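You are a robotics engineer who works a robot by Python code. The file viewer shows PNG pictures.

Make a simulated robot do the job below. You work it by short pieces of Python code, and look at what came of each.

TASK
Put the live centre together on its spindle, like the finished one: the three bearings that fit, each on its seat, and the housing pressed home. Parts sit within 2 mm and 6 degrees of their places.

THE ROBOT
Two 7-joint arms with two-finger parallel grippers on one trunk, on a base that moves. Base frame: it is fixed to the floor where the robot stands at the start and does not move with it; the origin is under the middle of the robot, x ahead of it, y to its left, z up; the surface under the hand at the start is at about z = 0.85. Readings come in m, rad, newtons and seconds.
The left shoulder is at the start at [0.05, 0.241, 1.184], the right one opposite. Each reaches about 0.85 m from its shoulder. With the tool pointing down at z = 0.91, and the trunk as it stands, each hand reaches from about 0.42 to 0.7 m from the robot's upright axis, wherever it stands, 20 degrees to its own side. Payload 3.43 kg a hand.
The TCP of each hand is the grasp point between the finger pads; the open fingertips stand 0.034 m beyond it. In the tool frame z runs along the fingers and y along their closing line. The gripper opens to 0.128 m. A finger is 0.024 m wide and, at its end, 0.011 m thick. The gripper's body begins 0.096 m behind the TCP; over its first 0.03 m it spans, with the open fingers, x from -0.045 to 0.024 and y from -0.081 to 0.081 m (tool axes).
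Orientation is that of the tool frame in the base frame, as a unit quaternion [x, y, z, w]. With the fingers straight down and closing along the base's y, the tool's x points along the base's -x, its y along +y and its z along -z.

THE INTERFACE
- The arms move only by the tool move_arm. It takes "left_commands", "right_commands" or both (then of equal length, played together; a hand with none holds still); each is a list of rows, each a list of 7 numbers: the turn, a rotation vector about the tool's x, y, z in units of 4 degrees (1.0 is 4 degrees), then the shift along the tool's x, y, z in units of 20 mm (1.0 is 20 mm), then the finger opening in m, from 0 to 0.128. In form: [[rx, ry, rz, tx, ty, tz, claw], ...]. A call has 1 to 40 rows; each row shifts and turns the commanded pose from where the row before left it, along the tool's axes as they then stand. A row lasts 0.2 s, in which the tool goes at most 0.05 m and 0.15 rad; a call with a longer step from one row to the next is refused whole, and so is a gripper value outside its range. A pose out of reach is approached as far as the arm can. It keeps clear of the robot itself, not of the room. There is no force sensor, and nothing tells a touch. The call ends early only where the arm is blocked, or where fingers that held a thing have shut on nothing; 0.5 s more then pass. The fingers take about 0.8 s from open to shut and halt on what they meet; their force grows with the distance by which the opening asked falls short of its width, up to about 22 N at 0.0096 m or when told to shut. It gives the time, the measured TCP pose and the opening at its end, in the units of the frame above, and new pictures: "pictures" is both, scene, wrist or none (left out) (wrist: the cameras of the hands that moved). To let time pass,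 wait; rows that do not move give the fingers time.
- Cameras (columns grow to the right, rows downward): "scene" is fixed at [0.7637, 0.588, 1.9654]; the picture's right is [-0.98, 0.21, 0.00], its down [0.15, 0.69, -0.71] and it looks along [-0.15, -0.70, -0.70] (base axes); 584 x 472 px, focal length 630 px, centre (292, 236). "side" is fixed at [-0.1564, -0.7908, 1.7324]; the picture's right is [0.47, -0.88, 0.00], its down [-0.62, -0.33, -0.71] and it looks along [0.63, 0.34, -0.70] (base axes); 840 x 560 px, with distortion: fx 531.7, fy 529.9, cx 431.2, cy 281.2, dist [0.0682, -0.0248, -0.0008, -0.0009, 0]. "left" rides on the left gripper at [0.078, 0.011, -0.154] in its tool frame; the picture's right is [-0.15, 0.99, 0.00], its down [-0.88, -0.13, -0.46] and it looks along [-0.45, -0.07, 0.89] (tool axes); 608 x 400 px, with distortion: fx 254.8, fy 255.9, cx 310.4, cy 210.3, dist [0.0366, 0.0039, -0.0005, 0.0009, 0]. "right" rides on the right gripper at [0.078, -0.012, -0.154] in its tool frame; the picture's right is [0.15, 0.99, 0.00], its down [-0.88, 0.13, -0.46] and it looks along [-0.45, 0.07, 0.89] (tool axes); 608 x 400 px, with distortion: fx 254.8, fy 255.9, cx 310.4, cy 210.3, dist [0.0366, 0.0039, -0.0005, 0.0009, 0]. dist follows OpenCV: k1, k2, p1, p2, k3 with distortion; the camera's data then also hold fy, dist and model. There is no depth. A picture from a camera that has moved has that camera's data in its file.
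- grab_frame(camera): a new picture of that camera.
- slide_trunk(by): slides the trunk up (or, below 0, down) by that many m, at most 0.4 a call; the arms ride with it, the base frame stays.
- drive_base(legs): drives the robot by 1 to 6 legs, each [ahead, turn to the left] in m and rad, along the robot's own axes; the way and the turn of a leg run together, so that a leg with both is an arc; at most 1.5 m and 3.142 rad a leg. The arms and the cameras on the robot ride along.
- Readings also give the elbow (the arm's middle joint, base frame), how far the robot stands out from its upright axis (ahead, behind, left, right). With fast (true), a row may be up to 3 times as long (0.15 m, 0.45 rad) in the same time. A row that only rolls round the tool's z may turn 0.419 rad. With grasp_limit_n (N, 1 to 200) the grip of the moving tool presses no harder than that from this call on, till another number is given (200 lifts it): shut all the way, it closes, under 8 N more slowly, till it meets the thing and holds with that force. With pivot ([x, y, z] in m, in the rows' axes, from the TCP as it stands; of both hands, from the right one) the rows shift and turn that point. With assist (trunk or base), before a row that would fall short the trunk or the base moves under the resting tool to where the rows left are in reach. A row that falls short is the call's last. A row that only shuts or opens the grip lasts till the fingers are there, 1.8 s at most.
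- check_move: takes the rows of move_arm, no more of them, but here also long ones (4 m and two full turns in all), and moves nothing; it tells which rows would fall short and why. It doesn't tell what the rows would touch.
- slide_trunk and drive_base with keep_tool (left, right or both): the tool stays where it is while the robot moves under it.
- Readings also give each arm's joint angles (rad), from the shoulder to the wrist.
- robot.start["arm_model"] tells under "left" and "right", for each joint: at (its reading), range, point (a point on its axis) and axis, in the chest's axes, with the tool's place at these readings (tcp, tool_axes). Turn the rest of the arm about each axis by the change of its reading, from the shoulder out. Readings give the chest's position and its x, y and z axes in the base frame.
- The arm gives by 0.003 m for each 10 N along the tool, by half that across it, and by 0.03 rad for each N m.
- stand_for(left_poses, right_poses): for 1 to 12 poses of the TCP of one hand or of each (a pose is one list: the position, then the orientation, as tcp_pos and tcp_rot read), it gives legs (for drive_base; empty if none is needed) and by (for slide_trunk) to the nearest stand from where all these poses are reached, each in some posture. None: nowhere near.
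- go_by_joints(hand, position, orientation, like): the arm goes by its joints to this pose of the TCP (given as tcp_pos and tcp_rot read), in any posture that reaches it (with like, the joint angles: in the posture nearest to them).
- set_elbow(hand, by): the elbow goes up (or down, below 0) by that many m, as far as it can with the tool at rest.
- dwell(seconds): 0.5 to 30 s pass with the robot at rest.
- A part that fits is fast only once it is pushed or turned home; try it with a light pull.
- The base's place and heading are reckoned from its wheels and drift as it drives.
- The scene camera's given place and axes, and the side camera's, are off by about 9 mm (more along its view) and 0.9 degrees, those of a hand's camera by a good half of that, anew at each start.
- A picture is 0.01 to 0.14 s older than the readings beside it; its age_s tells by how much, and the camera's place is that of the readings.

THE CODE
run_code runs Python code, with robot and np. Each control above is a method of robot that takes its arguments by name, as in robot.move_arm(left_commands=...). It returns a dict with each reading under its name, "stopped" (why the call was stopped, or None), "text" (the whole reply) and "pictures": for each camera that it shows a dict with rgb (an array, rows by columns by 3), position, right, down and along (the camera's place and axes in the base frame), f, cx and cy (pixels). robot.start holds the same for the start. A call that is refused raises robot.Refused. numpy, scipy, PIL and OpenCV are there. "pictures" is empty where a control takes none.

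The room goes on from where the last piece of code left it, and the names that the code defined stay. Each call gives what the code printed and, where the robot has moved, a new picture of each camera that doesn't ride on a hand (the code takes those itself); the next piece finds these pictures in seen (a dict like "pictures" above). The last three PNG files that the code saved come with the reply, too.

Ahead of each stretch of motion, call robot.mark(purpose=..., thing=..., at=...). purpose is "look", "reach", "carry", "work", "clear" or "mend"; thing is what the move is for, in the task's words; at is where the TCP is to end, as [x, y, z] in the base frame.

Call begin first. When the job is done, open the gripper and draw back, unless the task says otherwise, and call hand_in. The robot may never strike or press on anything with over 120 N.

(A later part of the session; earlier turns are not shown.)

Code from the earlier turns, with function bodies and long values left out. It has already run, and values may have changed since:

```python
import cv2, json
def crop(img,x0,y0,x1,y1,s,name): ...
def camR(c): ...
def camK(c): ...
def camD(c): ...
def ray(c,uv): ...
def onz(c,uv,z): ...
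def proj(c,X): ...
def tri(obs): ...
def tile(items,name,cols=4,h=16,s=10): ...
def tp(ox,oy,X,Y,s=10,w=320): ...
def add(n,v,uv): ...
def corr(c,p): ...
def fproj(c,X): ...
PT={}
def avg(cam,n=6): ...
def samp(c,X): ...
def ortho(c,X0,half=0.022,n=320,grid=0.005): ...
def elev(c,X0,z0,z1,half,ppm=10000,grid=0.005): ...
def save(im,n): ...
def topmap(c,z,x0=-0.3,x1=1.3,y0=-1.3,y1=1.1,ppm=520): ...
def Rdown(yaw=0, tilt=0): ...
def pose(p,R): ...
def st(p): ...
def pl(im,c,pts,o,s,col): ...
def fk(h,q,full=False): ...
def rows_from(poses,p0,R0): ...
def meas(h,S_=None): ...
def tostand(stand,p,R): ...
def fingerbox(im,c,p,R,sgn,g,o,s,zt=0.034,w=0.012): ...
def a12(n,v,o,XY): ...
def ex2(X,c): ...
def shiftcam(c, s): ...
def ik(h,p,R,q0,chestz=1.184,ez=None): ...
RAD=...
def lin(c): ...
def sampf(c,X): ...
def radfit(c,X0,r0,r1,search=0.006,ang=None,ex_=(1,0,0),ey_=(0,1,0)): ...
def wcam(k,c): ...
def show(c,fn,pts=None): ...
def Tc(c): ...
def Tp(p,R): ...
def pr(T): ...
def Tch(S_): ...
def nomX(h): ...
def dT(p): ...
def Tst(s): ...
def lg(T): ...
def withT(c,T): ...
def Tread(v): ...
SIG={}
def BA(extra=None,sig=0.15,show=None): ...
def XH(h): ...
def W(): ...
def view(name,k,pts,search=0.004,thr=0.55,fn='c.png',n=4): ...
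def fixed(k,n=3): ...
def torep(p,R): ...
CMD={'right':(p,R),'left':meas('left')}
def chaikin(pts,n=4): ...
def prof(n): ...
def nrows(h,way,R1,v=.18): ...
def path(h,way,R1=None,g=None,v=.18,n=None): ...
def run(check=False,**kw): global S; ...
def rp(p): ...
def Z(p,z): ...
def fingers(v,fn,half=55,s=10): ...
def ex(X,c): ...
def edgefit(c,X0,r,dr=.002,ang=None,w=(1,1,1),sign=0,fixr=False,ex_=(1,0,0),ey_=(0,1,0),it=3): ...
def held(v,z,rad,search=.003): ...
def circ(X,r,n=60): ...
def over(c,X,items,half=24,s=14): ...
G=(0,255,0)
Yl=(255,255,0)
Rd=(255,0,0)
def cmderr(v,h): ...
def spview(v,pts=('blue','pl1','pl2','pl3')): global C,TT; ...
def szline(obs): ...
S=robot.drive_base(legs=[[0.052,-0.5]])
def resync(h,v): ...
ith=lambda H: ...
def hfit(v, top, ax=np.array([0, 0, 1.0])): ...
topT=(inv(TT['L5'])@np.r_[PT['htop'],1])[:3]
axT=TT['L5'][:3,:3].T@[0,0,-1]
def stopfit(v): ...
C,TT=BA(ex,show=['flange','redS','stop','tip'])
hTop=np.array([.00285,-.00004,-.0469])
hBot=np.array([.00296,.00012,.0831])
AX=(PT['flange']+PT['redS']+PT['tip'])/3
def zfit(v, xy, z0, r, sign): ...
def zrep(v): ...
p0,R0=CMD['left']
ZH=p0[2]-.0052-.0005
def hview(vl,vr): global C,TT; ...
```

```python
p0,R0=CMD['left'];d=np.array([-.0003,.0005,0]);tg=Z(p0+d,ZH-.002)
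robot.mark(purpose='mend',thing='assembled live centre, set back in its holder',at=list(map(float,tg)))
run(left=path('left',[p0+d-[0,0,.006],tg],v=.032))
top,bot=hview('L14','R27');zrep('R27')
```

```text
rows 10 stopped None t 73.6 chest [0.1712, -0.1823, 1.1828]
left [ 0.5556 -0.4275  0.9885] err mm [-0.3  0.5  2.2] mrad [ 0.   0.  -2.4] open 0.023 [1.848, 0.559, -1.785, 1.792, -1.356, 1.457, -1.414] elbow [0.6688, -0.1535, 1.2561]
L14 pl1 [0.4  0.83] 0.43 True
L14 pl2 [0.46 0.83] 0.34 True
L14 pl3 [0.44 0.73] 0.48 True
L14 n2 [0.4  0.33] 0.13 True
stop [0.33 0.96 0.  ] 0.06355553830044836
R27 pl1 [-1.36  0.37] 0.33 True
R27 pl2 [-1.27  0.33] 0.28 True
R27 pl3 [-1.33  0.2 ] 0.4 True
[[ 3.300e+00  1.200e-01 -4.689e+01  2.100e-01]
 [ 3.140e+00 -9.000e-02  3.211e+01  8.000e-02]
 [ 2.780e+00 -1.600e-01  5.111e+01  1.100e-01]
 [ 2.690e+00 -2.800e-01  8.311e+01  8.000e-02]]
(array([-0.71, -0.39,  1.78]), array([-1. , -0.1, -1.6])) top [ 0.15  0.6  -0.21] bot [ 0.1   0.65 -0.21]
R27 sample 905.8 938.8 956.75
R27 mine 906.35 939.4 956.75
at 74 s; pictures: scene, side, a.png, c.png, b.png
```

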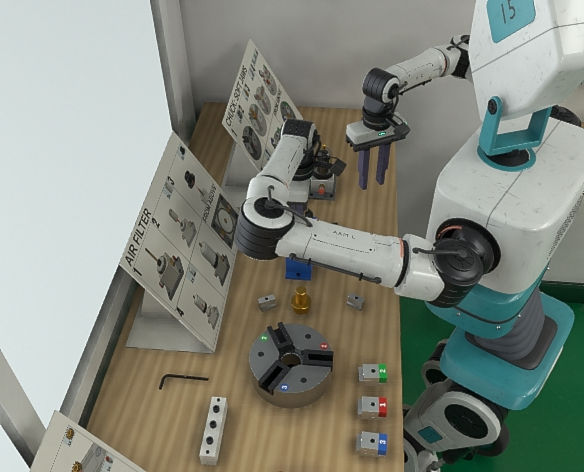

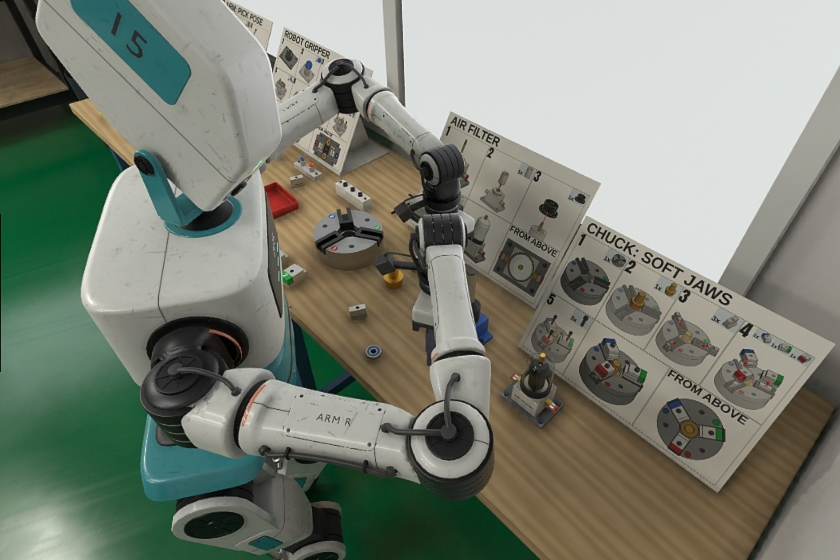

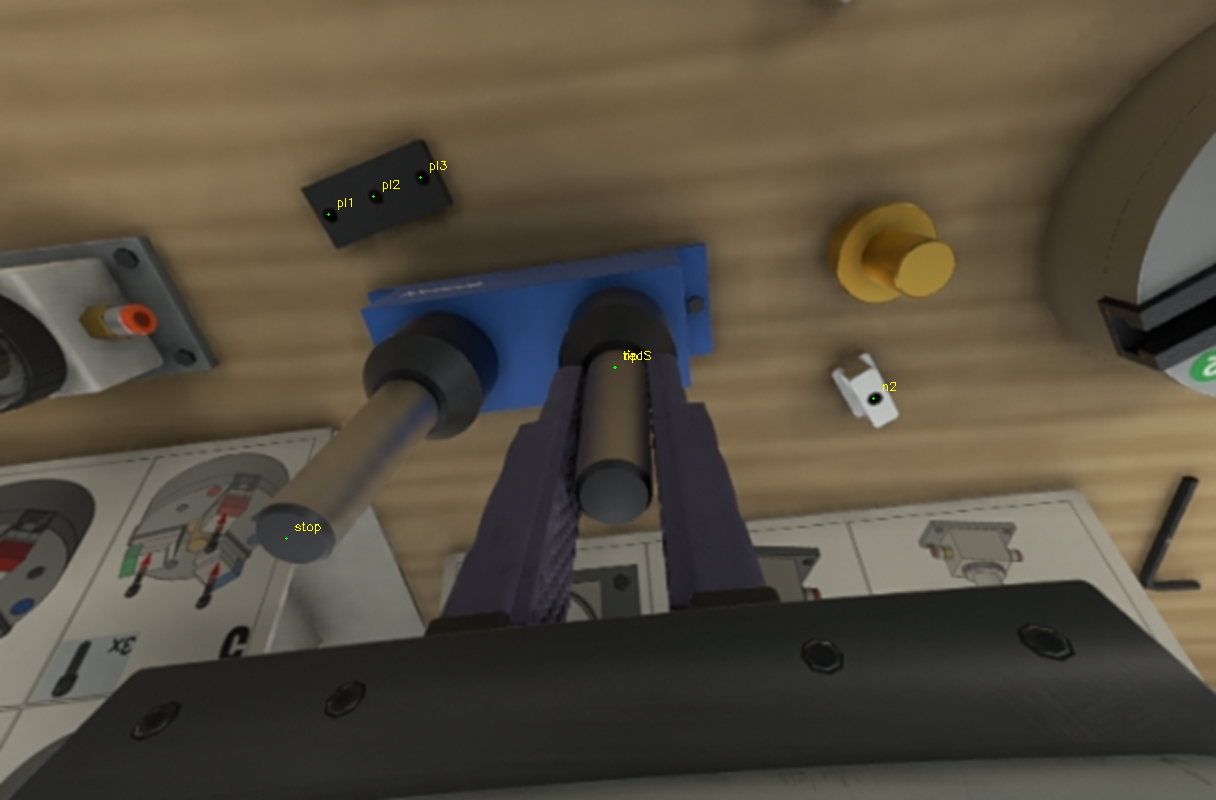

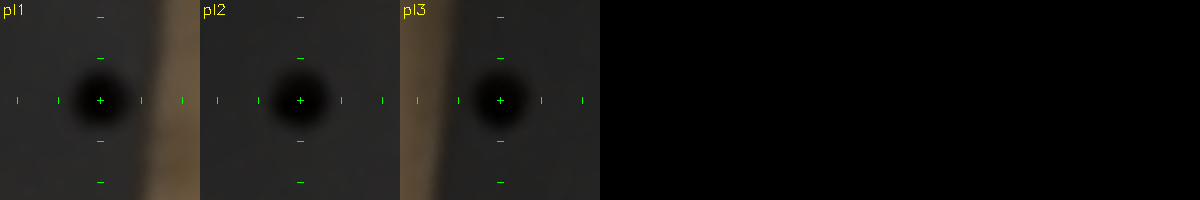

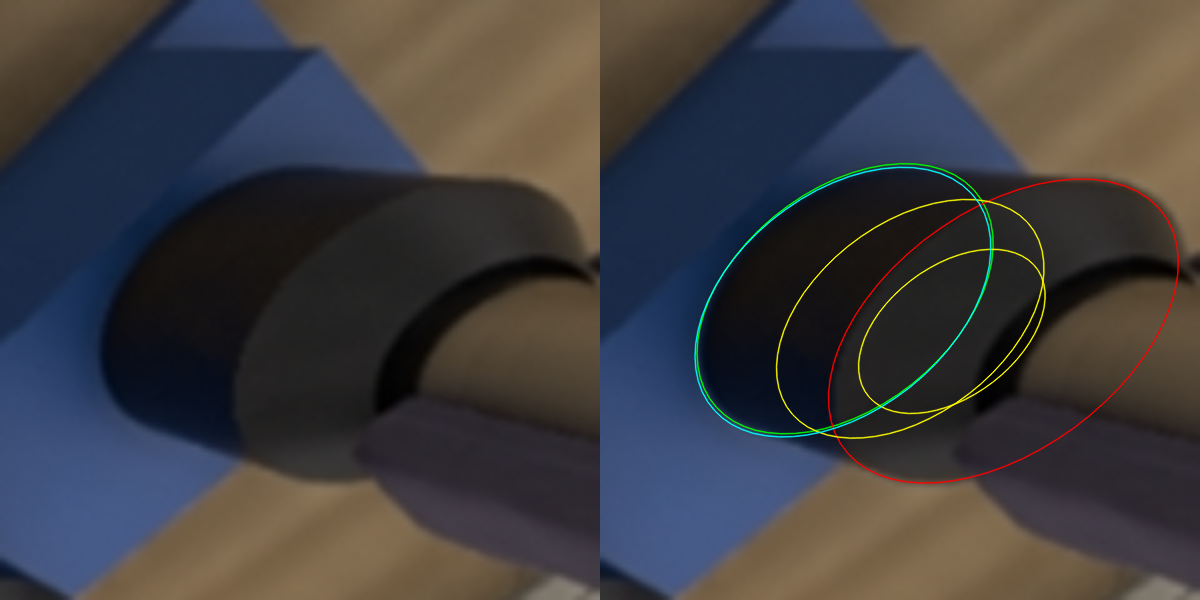

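```python
p0,R0=CMD['left'];end=np.array([.575,-.33,1.115])
robot.mark(purpose='clear',thing='housing',at=list(map(float,end)))
run(left=[(p0+[0,0,.001],R0,.046)]*2+[(p0+[0,0,.003],R0,.046)]);assert S['left_opening']>.04
pF=path('left',[Z(p0,1.07),Z(p0,1.115),end],v=.15);print(np.round([p for p,_,_ in pF],3))
run(left=pF)
c=view('L15','left',['pl1','pl2','pl3','c1','c2','n1'],search=.003);show(c,'a.png');stopfit('L15')
c=view('R28','right',['pl1','pl2','pl3'],search=.003);save(cv2.resize(c['rgb'],None,fx=2,fy=2,interpolation=cv2.INTER_CUBIC),'b.png')
X,r,e=edgefit(c,PT['stop'],.0086,.002,fixr=True);add('stop','R28',fproj(c,X)[0]);SIG[('stop','R28')]=.3
C,TT=BA(ex,show=['stop']);zrep('R28')
c=C['L15'];d=AX-c['position'];a=np.degrees(np.arctan2(d[1],d[0]))
X,r,e=edgefit(c,Z(AX,PT['stop'][2]),.0086,.002,ang=np.linspace(a-65,a+65,40),fixr=True);print('top off axis mm',np.round((X-AX)[:2]*1000,2),e)
cc=fixed('scene');its=lambda H:[(H,.0086,G),(H-[0,0,.097],.025,Rd),(H-[0,0,.13],.025,G)]
save(over(c,Z(AX,.98)+[0,-.03,0],its(Z(AX,PT['stop'][2]))+its(PT['stop']),half=80,s=4),'c.png')
cs=fixed('side')
for n in('blue','n1'):
    Y,e=radfit(cs,PT[n],*RAD[n],search=.003);print(n,np.round((Y-PT[n])*1000,1))
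```

```text
rows 3 stopped None t 74.5 chest [0.1707, -0.182, 1.1829]
left [ 0.5551 -0.4278  0.991 ] err mm [-0.8  0.2  1.7] mrad [ 0.   0.  -2.4] open 0.046 [1.85, 0.56, -1.782, 1.792, -1.353, 1.461, -1.415] elbow [0.6683, -0.1475, 1.2531]
[[ 0.556 -0.428  0.996]
 [ 0.556 -0.428  1.013]
 [ 0.556 -0.428  1.038]
 [ 0.556 -0.428  1.067]
 [ 0.556 -0.428  1.096]
 [ 0.56  -0.406  1.112]
 [ 0.566 -0.378  1.115]
 [ 0.57  -0.353  1.115]
 [ 0.574 -0.337  1.115]
 [ 0.575 -0.33   1.115]]
rows 10 stopped None t 76.9 chest [0.1707, -0.1819, 1.1834]
left [ 0.5756 -0.3273  1.1149] err mm [ 0.6  2.7 -0.1] mrad [-0.3 -2.  -2.4] open 0.046 [2.077, 0.848, -1.621, 1.96, -1.134, 1.742, -1.466] elbow [0.6726, -0.0494, 1.2934]
L15 pl1 [0.7  0.89] 0.38 True
L15 pl2 [0.65 0.96] 0.31 True
L15 pl3 [0.52 0.03] 0.68 False
L15 c1 [0.69 1.04] 0.19 True
L15 c2 [0.86 1.09] 0.16 True
L15 n1 [1.02 0.93] 0.47 True
stop [0.34 0.91 0.  ] 0.07529781193925049
R28 pl1 [-1.26  0.21] 0.32 True
R28 pl2 [-1.39  0.13] 0.26 True
R28 pl3 [-1.37 -0.02] 0.37 True
scene [-0.4 -8.6  3.2 -4.2 -7.  14.9] +- [0.9 1.2 1.1 1.6 2.  1.9]
side [-1.6  3.6 -5.3 -2.6  0.5 -2.4] +- [1.1 1.5 1.  1.7 1.9 1.7]
right [-7.6  7.9  0.3 -0.7 -1.1  0.8] +- [0.8 0.8 0.6 0.2 1.  1.9]
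left [ 1.2 -4.5 -9.5  2.3 -0.9  1.2] +- [1.  0.8 0.7 0.2 1.  2. ]
fing [11.3  1.2 29.2] +- [0.1 0.2 2.2]
s1 [-3.3 -1.3  0.  -2.2] +- [0.6 0.6 0.2 1. ]
s2 [-4.9 -3.5  0.  -7.7] +- [0.6 0.6 0.2 1.1]
TL15 [ 0.6  0.9 -0.2  0.2 -0.9  0.1] +- [1.  1.1 0.6 0.3 0.3 0.2]
TR28 [-1.   0.2  0.4 -0.2  0.9 -0.4] +- [1.3 1.  1.2 0.3 0.3 0.3]
stop [ 0.5223 -0.5117  1.0353] [0.6 0.5 2.2] {'L0': 0.72, 'scene': 0.47, 'side': 0.45, 'R0': 0.72, 'R19': 0.1, 'L7': 0.13, 'L8': 0.33, 'R21': 0.09, 'L9': 0.08, 'R22': 0.04, 'L10': 0.13, 'R23': 0.15, 'L11': 0.07, 'R24': 0.03, 'L12': 0.08, 'R25': 0.02, 'L13': 0.05, 'R26': 0.11, 'L14': 0.11, 'R27': 0.05, 'L15': 0.15, 'R28': 0.08}
R28 sample 905.85 938.85 956.8
R28 mine 906.1 939.35 957.1
top off axis mm [0.33 0.03] 0.23045551582944068
blue [0.1 0.4 0. ]
n1 [-0.  -0.2  0. ]
at 77 s; pictures: scene, side, a.png, b.png, c.png
```

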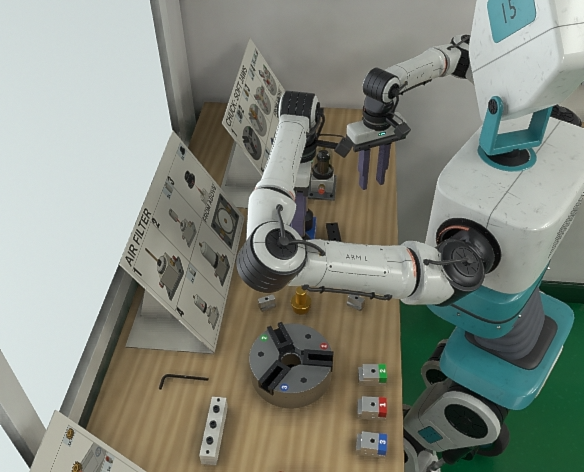

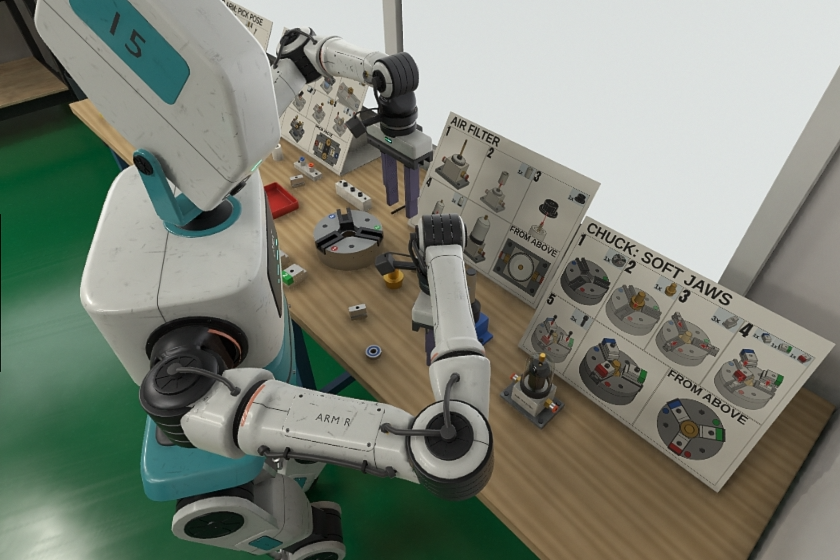

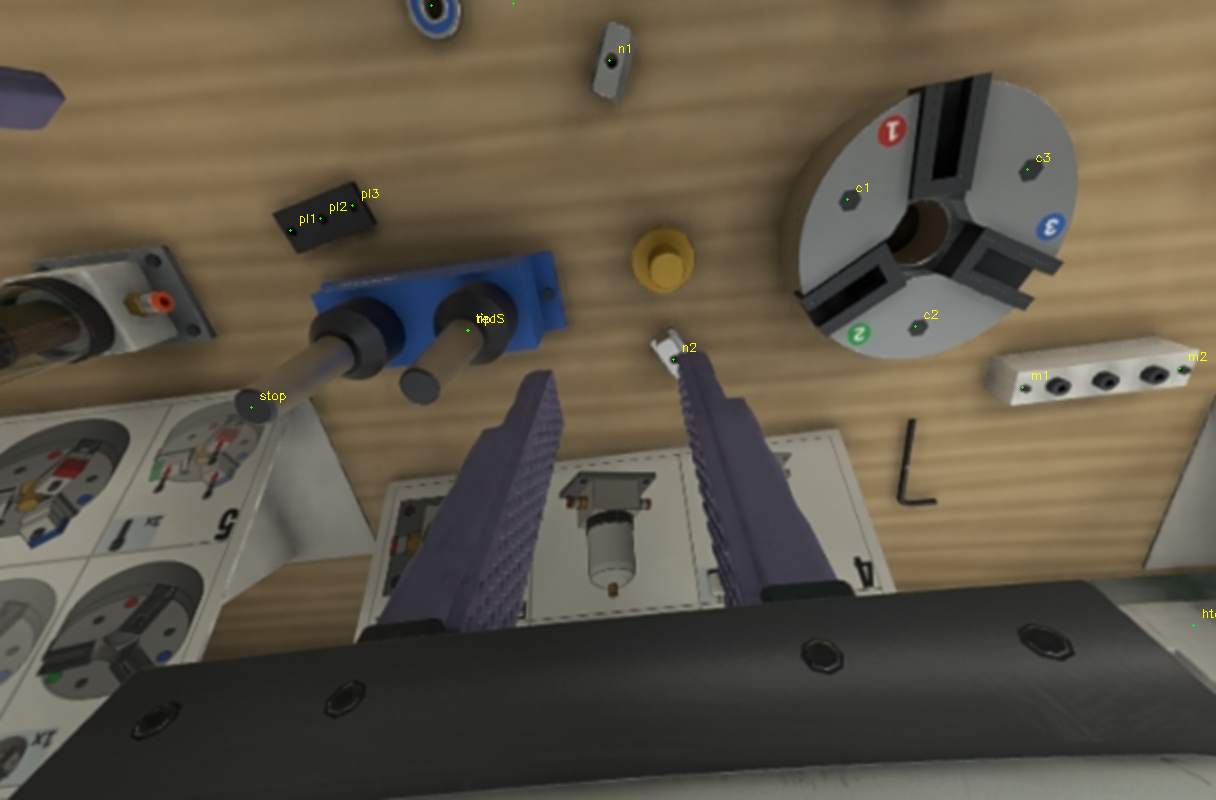

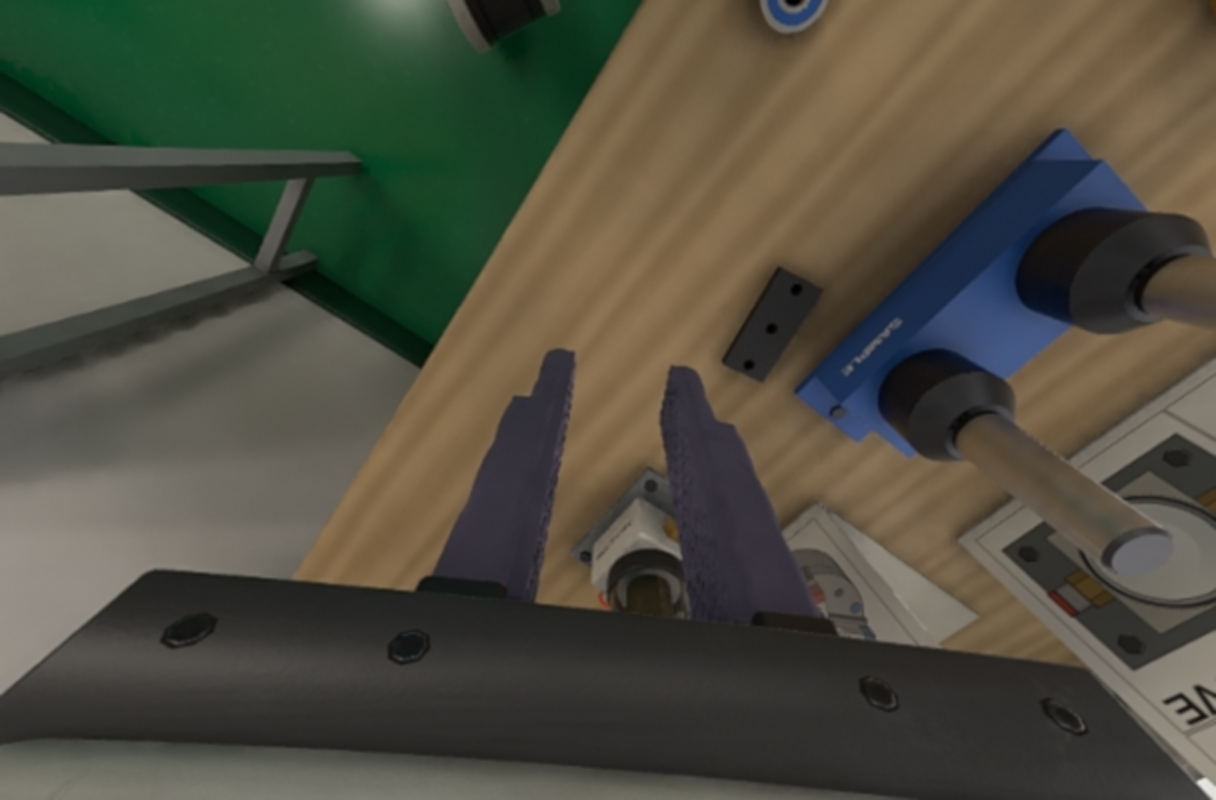

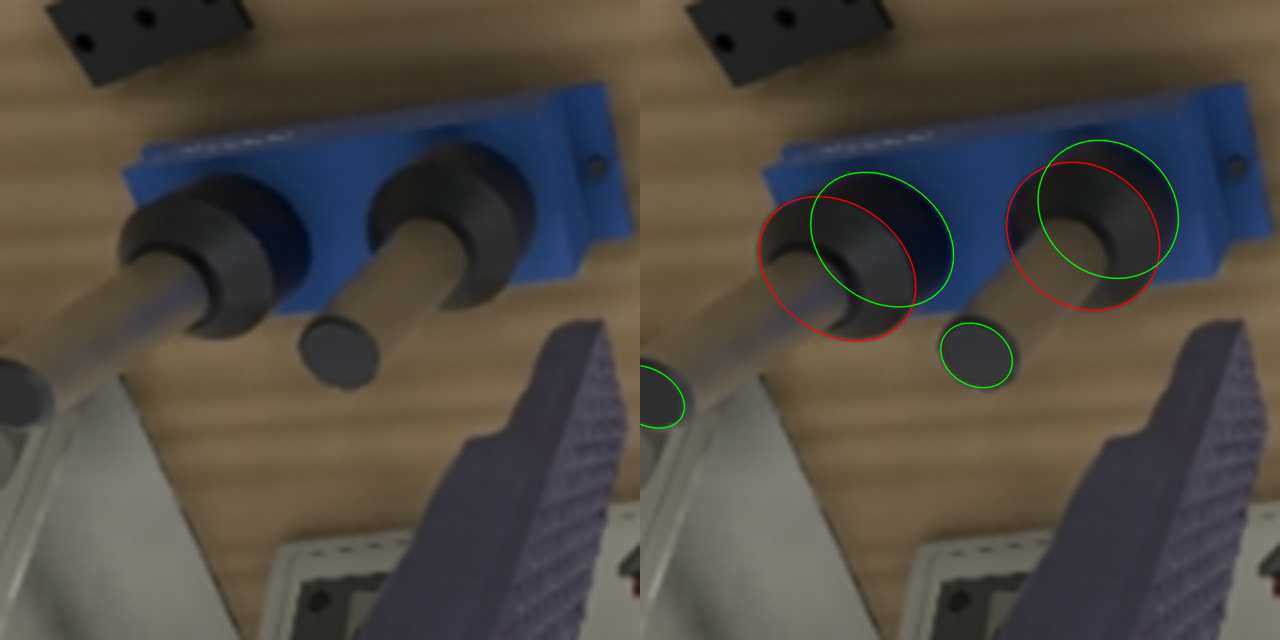

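Request:
hand_in()

```text
Handed in.
```

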